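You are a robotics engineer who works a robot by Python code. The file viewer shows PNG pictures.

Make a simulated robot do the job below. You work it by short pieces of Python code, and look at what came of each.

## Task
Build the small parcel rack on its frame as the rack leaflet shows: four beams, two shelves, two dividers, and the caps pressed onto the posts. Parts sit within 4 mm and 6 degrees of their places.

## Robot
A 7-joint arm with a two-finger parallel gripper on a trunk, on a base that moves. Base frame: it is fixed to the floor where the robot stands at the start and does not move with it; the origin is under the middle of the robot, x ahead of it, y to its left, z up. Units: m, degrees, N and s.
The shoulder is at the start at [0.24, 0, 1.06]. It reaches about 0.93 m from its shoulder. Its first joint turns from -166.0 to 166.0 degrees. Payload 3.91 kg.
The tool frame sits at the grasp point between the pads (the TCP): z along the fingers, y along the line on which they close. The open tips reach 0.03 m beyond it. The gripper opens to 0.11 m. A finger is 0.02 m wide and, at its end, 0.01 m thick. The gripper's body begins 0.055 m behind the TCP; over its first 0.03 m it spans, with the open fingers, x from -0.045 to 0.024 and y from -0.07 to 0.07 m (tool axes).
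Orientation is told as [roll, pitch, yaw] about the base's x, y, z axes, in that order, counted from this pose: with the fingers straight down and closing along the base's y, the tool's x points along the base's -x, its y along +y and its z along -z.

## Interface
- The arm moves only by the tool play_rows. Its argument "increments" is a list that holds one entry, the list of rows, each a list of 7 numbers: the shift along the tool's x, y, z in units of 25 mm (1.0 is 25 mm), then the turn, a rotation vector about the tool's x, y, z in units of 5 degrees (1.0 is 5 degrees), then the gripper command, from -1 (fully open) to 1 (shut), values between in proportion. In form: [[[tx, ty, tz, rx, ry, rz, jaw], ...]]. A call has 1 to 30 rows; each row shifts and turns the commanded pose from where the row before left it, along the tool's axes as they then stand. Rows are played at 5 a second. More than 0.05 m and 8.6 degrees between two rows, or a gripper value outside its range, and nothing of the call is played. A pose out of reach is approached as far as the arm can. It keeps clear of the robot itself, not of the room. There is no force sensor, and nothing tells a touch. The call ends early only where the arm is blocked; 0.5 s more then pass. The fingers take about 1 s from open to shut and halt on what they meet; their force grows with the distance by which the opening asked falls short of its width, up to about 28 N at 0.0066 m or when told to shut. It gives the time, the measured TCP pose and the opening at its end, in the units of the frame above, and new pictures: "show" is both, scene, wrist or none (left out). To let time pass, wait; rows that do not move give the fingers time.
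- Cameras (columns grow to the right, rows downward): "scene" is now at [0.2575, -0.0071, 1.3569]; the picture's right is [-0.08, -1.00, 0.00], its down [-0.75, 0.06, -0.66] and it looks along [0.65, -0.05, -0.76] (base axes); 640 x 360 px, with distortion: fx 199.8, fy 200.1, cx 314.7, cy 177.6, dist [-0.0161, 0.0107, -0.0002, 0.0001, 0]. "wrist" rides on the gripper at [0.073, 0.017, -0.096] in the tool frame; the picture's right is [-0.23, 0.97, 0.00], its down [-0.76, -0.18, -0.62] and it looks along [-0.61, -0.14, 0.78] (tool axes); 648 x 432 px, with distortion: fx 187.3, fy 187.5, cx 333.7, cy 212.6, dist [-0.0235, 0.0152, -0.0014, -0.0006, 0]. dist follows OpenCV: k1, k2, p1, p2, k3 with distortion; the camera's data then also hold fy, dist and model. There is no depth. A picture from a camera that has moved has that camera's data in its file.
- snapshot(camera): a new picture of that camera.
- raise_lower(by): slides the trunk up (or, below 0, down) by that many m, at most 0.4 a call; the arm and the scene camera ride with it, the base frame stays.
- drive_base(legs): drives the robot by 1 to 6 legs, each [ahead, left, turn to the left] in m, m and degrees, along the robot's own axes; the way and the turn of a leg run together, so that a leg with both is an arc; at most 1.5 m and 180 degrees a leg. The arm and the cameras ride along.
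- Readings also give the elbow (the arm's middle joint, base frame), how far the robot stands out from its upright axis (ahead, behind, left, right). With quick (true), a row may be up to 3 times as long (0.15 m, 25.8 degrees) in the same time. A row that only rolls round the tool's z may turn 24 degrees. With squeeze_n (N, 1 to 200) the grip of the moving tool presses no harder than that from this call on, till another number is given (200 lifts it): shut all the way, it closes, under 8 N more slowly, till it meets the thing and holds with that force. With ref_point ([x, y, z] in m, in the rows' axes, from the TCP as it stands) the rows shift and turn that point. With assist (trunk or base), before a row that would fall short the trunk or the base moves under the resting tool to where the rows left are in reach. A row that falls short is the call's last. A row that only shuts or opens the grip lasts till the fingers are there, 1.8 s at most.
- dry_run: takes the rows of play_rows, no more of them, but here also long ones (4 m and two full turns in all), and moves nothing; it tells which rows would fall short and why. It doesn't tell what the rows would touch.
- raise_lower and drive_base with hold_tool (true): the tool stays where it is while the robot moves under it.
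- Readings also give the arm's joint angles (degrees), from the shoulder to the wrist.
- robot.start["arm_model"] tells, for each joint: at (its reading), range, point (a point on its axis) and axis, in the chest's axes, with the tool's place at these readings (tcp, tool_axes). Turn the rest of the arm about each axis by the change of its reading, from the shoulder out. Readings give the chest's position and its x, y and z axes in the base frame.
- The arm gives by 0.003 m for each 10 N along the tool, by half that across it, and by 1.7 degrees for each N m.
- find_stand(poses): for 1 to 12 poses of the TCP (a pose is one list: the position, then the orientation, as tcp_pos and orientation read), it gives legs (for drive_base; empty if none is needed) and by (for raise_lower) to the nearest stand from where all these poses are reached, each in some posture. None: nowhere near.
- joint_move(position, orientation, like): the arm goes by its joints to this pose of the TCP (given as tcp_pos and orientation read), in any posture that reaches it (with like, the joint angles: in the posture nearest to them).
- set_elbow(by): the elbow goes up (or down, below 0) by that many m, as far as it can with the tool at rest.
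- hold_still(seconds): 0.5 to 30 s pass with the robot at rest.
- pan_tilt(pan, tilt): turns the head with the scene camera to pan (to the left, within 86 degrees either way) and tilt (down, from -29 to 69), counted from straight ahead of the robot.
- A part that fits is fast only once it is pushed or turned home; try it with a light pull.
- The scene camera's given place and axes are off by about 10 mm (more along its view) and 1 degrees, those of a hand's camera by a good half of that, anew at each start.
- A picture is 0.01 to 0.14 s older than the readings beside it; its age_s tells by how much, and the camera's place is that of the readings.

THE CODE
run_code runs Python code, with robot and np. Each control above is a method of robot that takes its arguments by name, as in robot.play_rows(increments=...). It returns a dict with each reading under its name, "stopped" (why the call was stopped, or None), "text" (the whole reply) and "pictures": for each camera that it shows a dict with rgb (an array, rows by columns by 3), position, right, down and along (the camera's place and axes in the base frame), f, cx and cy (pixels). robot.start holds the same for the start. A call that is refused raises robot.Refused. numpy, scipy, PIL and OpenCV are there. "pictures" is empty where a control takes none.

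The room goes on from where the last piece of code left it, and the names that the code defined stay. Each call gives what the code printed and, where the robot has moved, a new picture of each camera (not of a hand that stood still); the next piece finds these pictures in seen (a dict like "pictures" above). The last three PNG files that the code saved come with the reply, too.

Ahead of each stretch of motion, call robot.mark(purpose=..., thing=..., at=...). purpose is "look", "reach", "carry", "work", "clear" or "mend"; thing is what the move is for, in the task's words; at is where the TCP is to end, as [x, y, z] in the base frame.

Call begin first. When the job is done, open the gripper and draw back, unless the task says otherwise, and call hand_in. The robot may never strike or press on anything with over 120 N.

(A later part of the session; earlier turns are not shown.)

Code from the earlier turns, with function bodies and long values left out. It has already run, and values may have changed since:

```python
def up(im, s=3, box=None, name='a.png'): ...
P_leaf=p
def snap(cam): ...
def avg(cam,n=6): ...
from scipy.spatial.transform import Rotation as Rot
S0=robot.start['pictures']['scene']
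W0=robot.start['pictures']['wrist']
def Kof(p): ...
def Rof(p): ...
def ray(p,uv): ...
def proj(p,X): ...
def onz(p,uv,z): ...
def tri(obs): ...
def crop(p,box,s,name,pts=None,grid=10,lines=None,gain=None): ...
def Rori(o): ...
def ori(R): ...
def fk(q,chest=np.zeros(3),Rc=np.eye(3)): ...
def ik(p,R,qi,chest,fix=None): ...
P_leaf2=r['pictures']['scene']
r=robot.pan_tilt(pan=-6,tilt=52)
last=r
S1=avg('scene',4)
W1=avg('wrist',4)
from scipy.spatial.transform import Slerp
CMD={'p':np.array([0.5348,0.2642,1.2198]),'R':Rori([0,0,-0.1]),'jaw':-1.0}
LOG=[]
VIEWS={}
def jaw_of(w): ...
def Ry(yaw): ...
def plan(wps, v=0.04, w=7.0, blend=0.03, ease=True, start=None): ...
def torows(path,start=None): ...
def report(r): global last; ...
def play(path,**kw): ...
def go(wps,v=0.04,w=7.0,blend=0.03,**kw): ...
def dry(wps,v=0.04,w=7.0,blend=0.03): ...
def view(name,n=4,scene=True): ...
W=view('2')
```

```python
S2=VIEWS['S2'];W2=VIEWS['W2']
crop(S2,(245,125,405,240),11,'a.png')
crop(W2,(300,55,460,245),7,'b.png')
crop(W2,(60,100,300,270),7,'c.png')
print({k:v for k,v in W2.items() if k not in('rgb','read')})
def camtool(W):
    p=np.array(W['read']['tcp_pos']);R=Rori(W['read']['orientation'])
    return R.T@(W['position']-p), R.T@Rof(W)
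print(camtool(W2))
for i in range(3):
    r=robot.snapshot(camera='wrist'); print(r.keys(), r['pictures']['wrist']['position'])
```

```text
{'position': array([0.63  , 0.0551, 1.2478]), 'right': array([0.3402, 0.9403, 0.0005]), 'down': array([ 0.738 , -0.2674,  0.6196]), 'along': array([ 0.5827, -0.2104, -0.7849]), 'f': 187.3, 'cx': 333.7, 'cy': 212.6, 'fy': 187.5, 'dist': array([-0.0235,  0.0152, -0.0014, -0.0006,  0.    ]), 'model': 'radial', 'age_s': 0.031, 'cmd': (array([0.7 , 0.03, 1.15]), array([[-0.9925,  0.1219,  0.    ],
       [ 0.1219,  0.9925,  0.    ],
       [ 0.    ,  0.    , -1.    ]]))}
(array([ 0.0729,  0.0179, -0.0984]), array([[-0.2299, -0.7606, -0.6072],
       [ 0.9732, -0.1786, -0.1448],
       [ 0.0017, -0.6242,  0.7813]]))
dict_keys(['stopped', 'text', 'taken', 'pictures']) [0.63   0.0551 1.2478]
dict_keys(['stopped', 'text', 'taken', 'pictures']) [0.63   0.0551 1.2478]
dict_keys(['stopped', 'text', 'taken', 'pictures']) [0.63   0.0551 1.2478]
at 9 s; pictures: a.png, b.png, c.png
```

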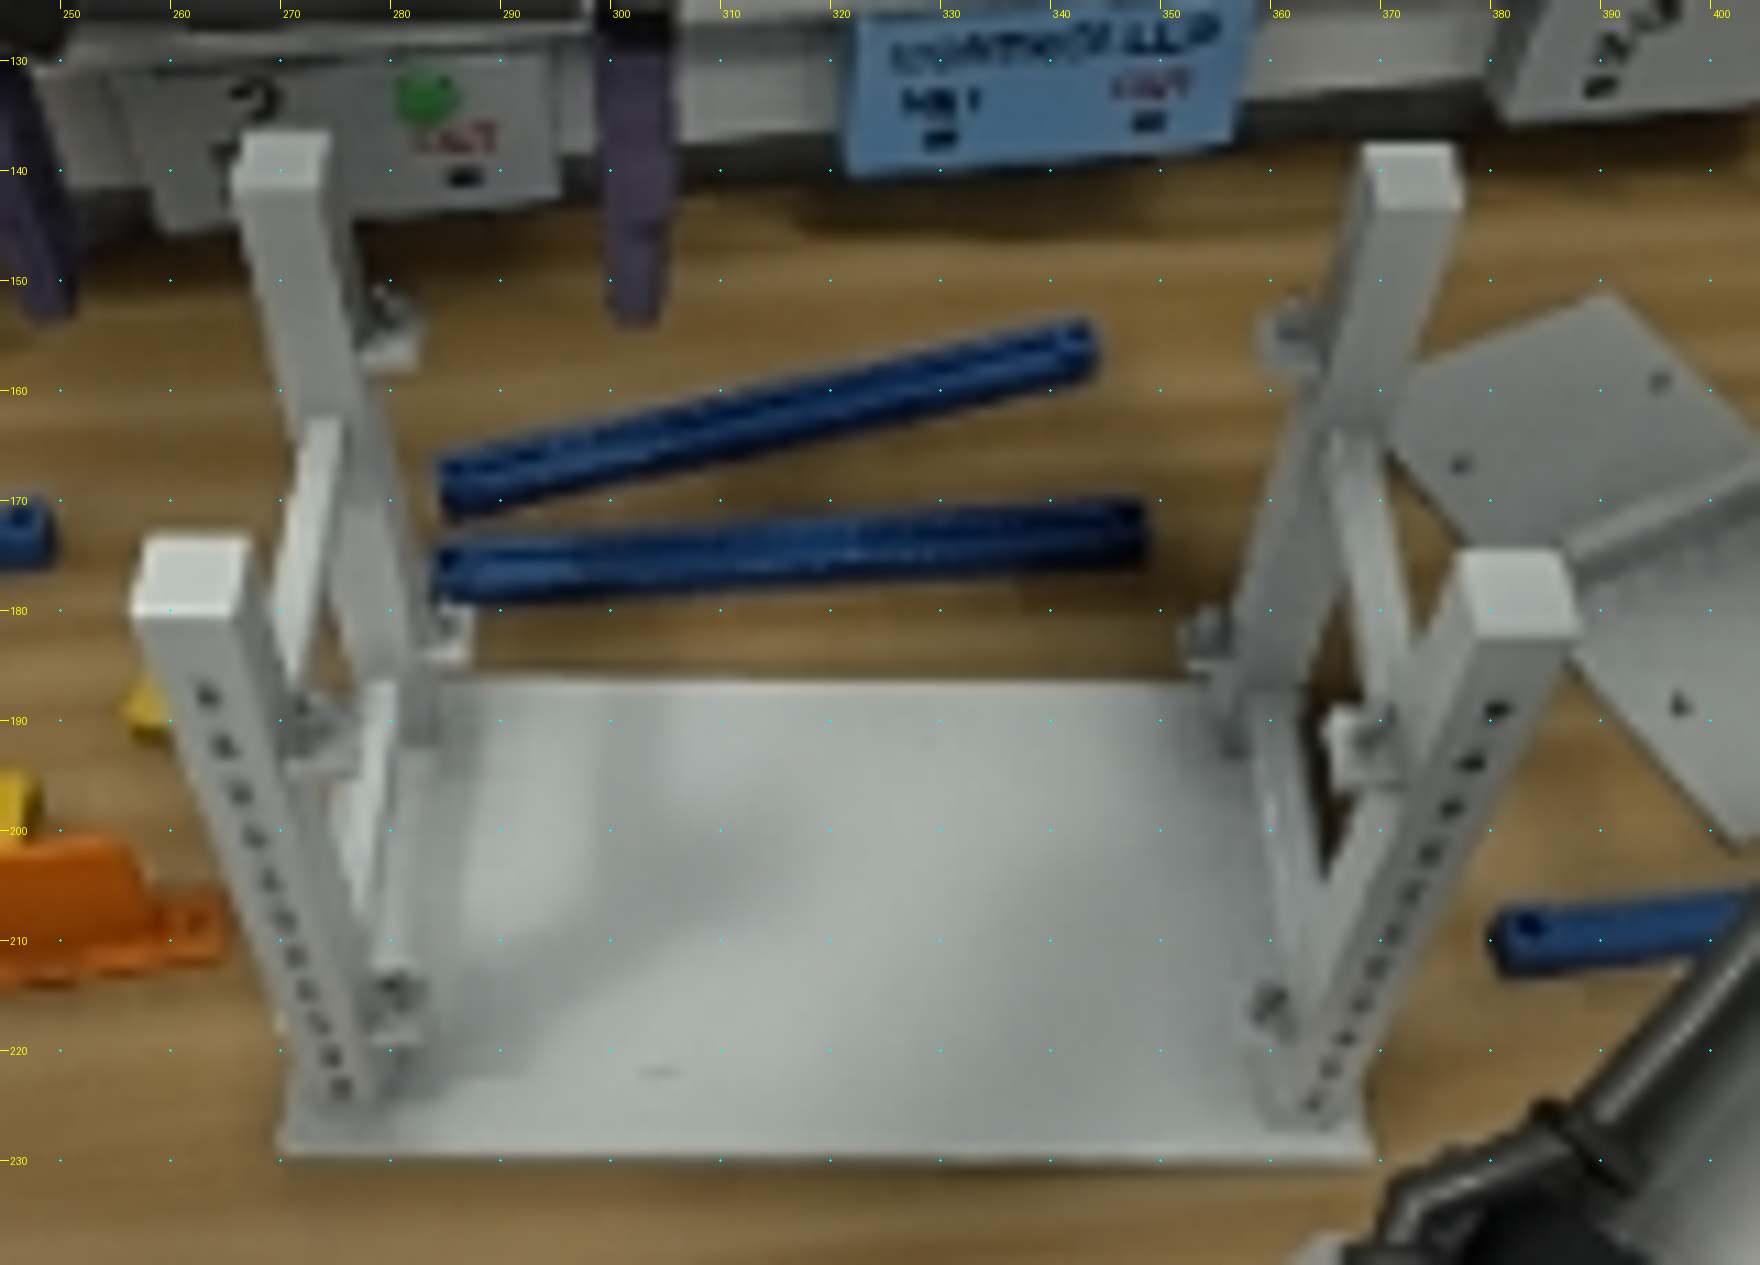

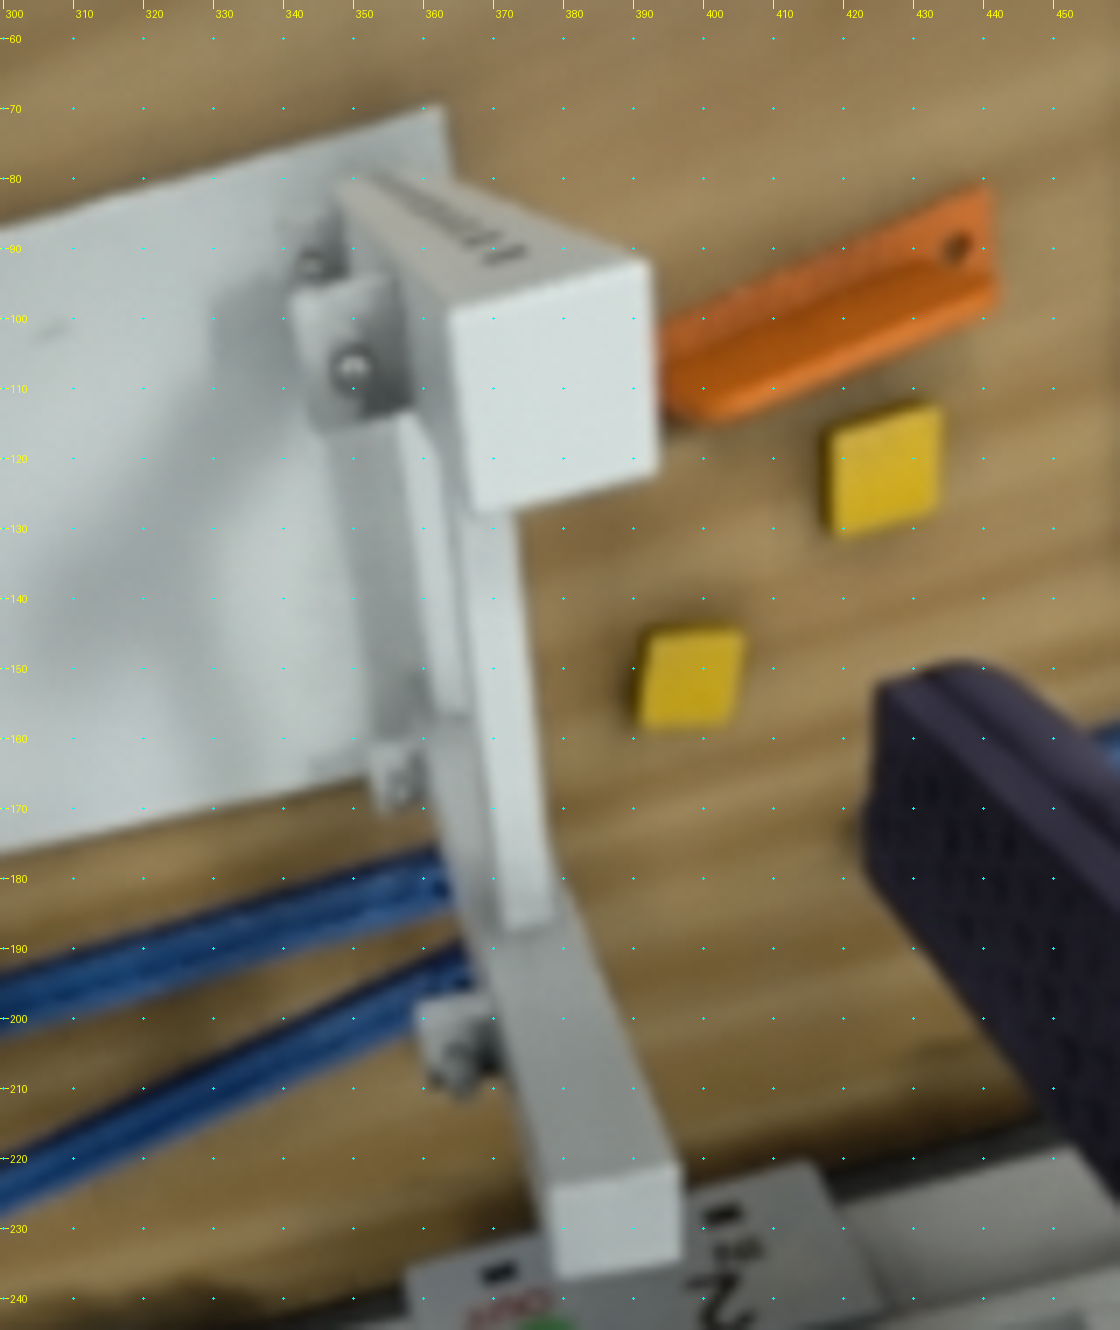

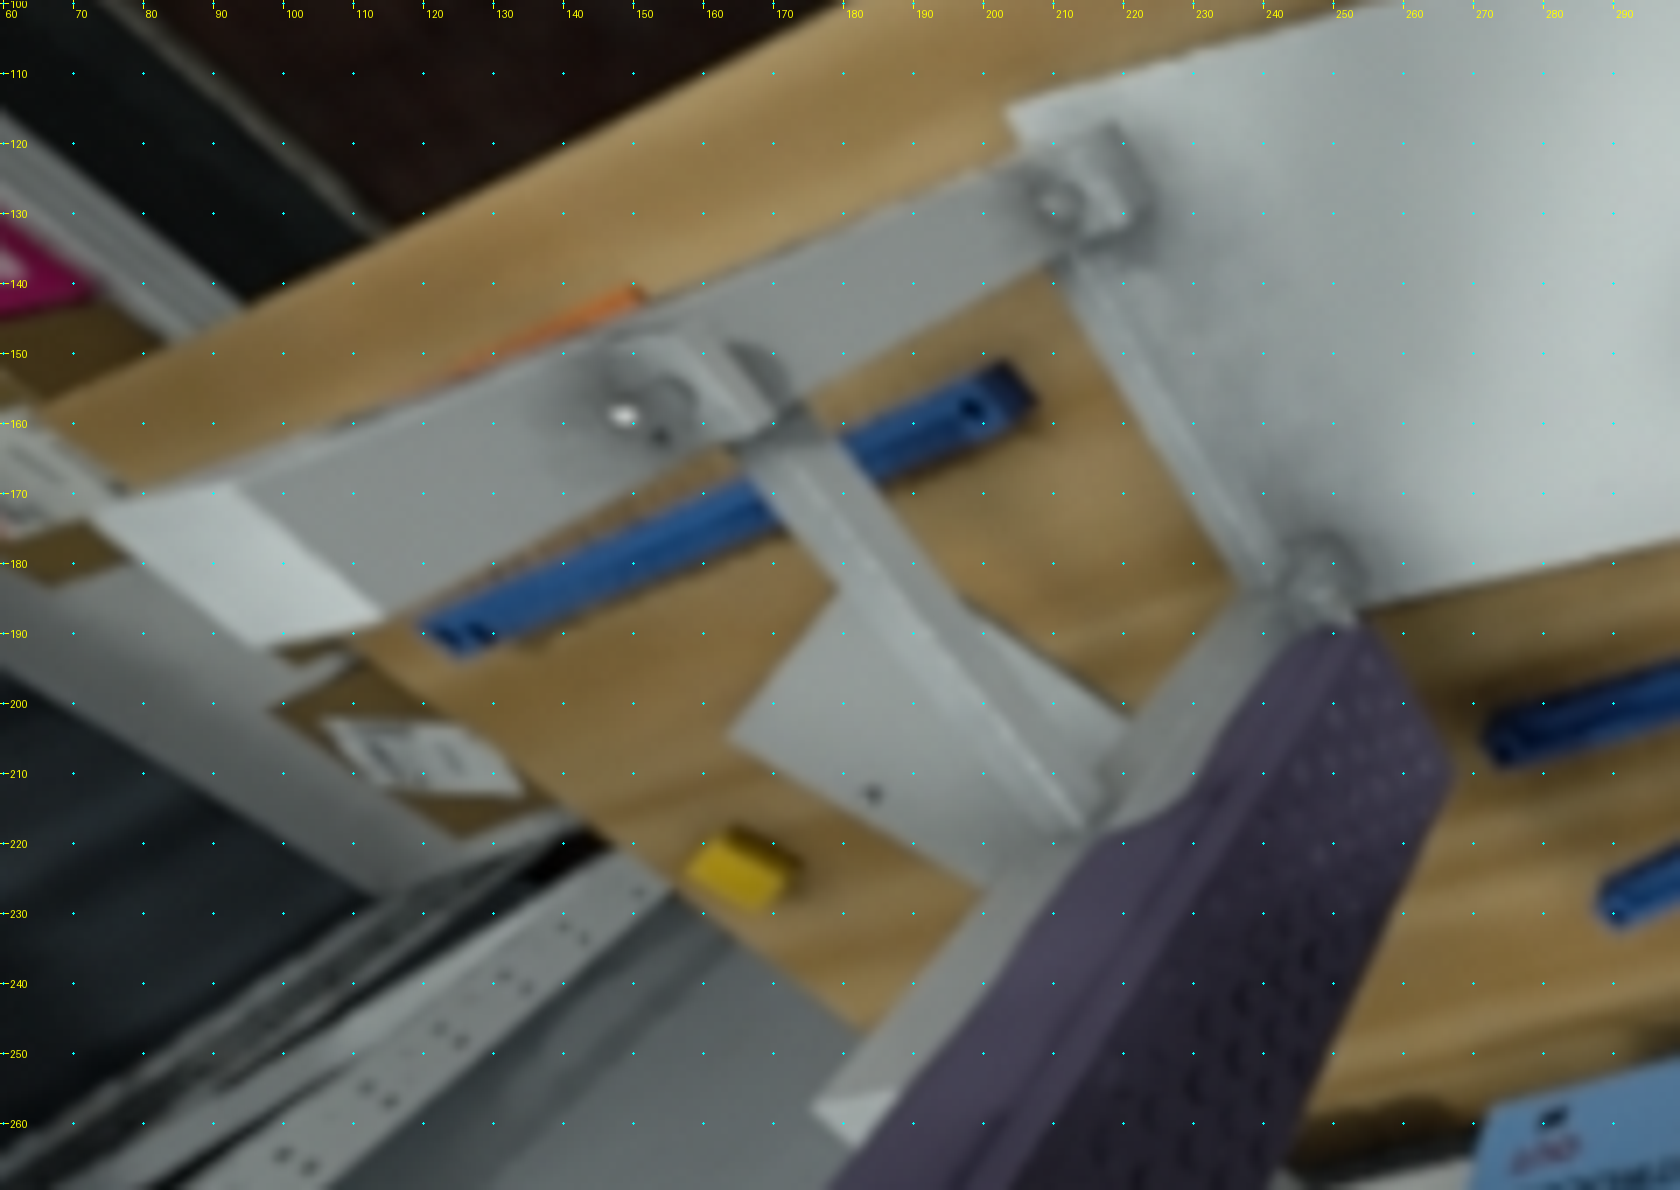

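```python
crop(W2,(450,115,570,175),14,'a.png',gain=(0,200))
crop(W2,(455,0,580,145),9,'b.png')
crop(W2,(260,165,380,240),14,'c.png',gain=(0,170))
```

```text
at 9 s; pictures: a.png, b.png, c.png
```

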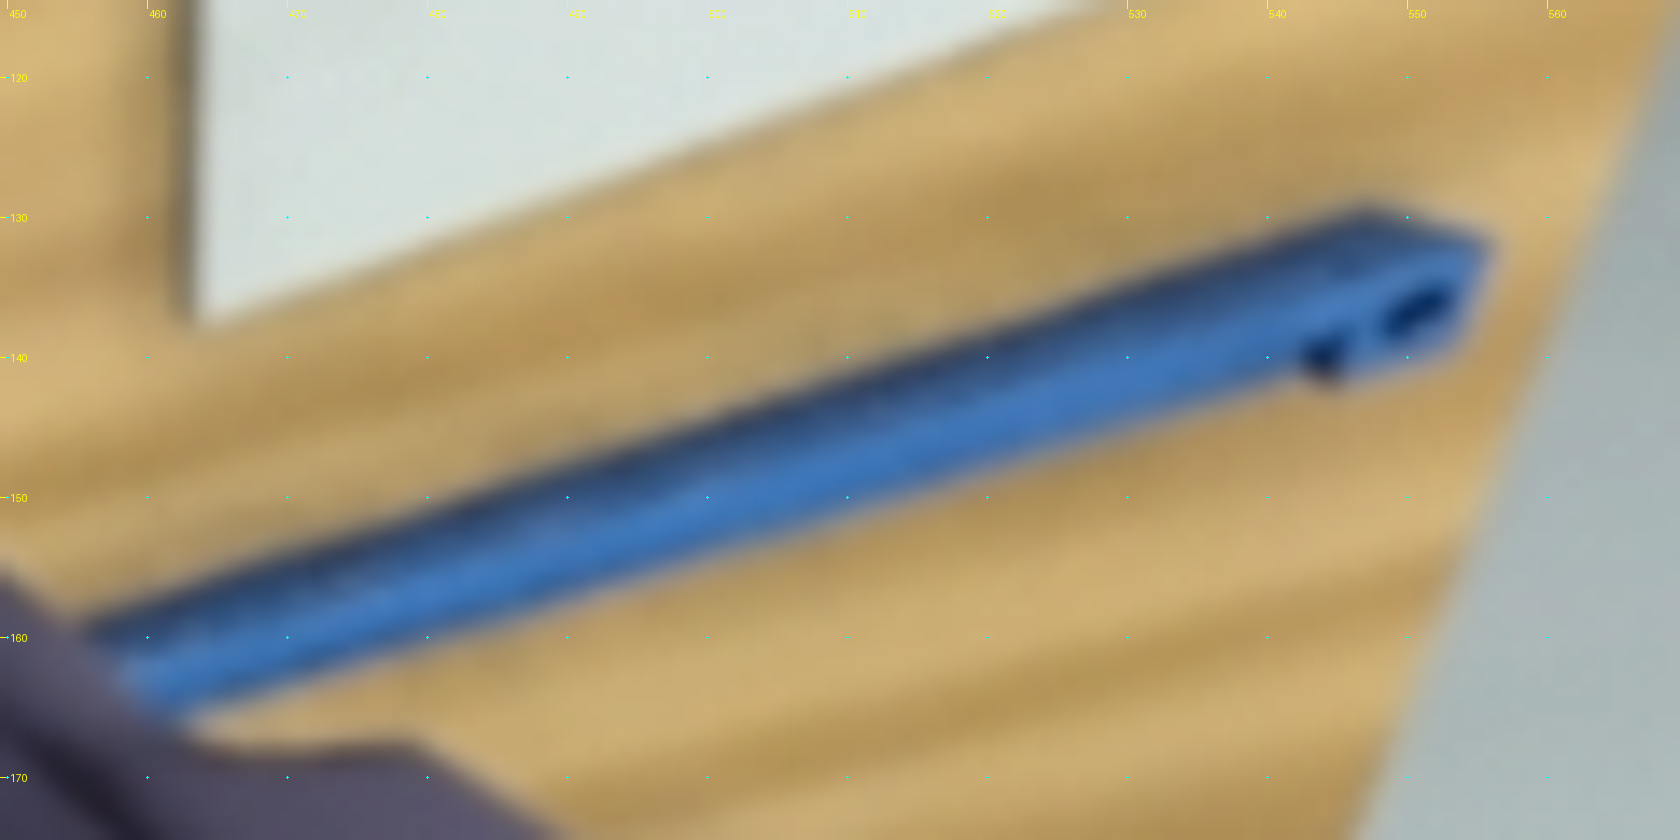

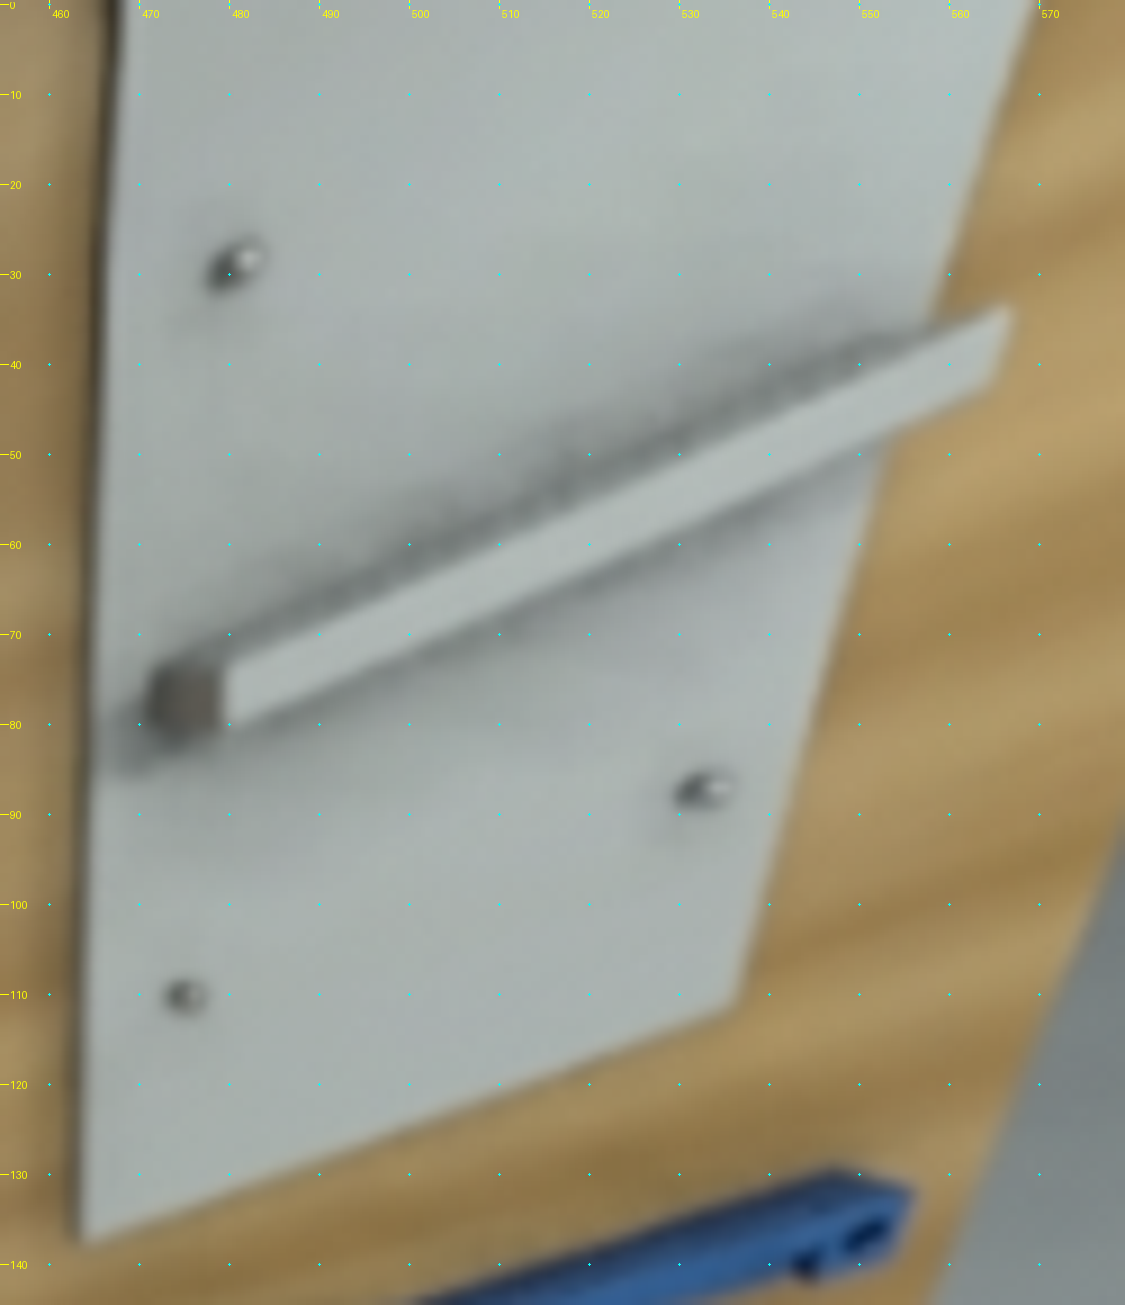

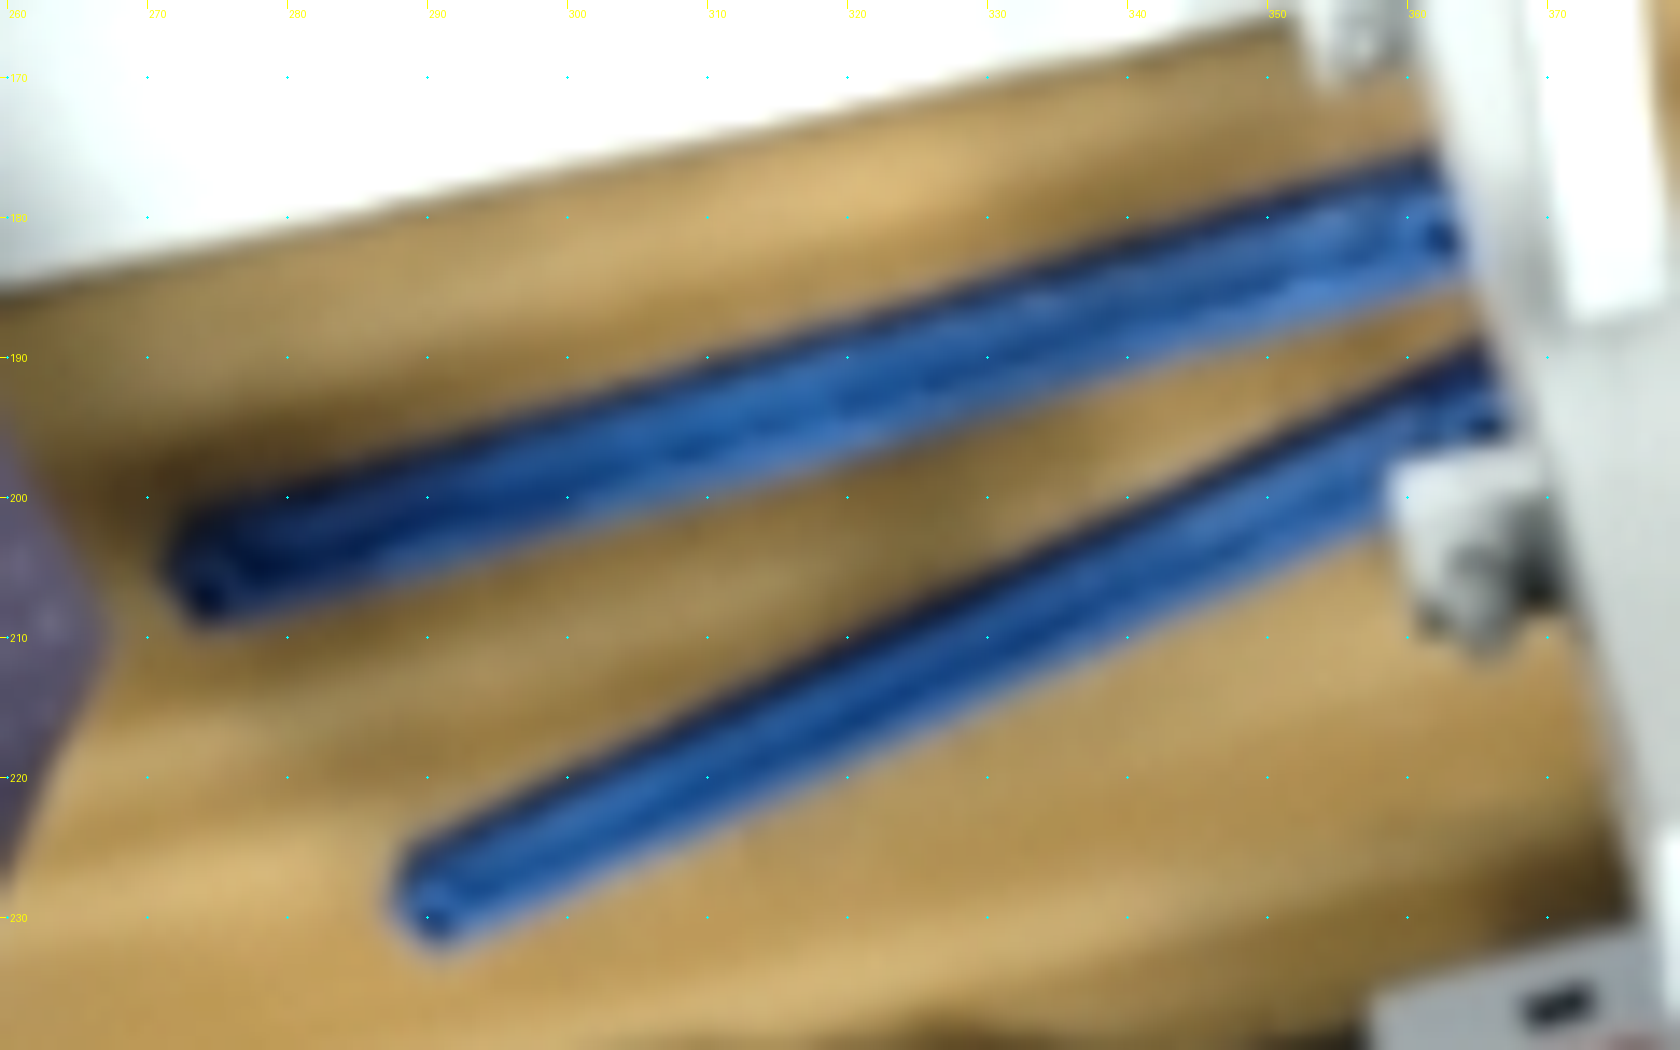

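```python
robot.mark(purpose="reach", thing="lower rear beam", at=[0.73,-0.085,1.13])
go([([0.73,-0.085,1.13],Ry(-45))])
W=view('3'); up(W['rgb'],3,None,'a.png'); print(camtool(W))
```

```text
t 10.5 tcp [0.731, -0.0858, 1.1315] [0.2, 0.1, -45.2] grip 0.1099 err mm [ 1.  -0.8  1.5] deg [ 0.21 -0.07 -0.2 ] stopped None
   q [74.4, 105.8, -69.6, 116.6, -66.3, 100.1, -87.7] elbow [0.469, -0.3216, 1.256] chest [0.2444, -0.0005, 1.1486]
(array([ 0.0731,  0.0168, -0.0959]), array([[-0.2268, -0.7619, -0.6067],
       [ 0.9739, -0.1774, -0.1414],
       [ 0.0001, -0.6229,  0.7823]]))
at 10 s; pictures: scene, wrist, a.png
```

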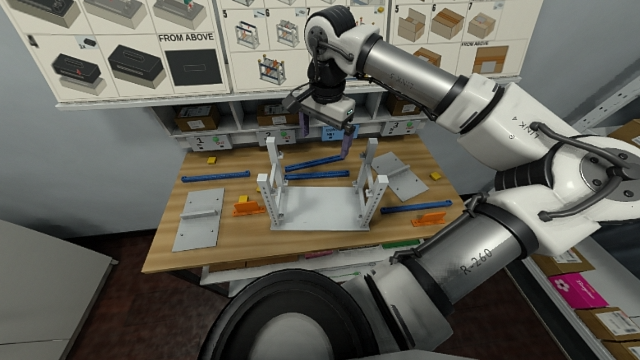

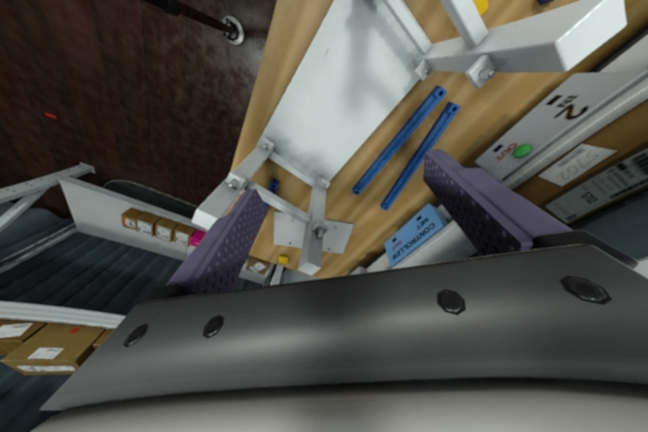

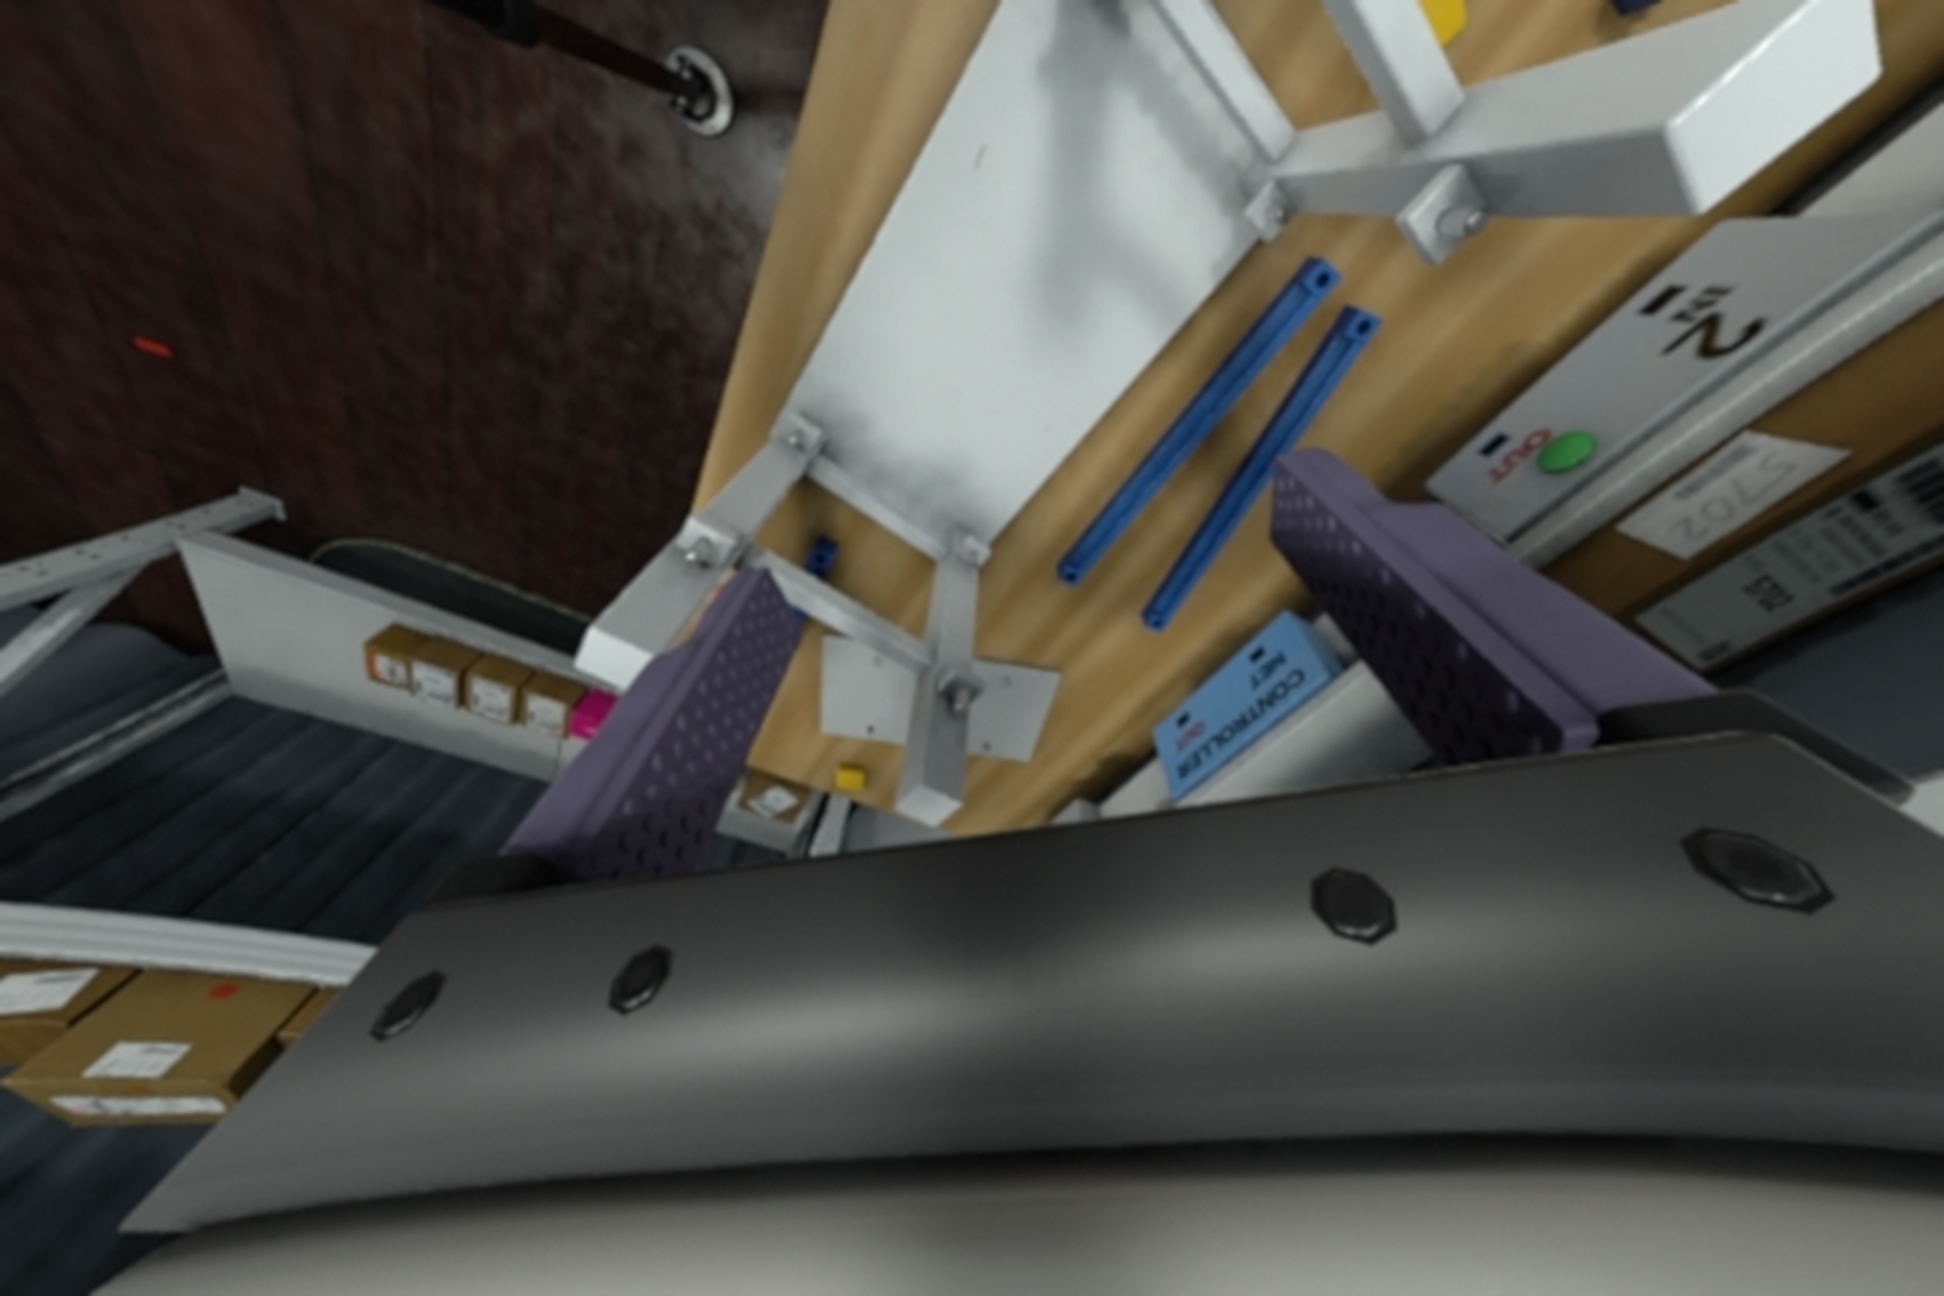

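```python
W3=VIEWS['W3'];S3=VIEWS['S3']
crop(W3,(400,0,640,125),8,'a.png')
crop(W3,(180,125,400,285),8,'b.png')
crop(S3,(200,20,400,160),8,'c.png')
```

```text
at 10 s; pictures: a.png, b.png, c.png
```

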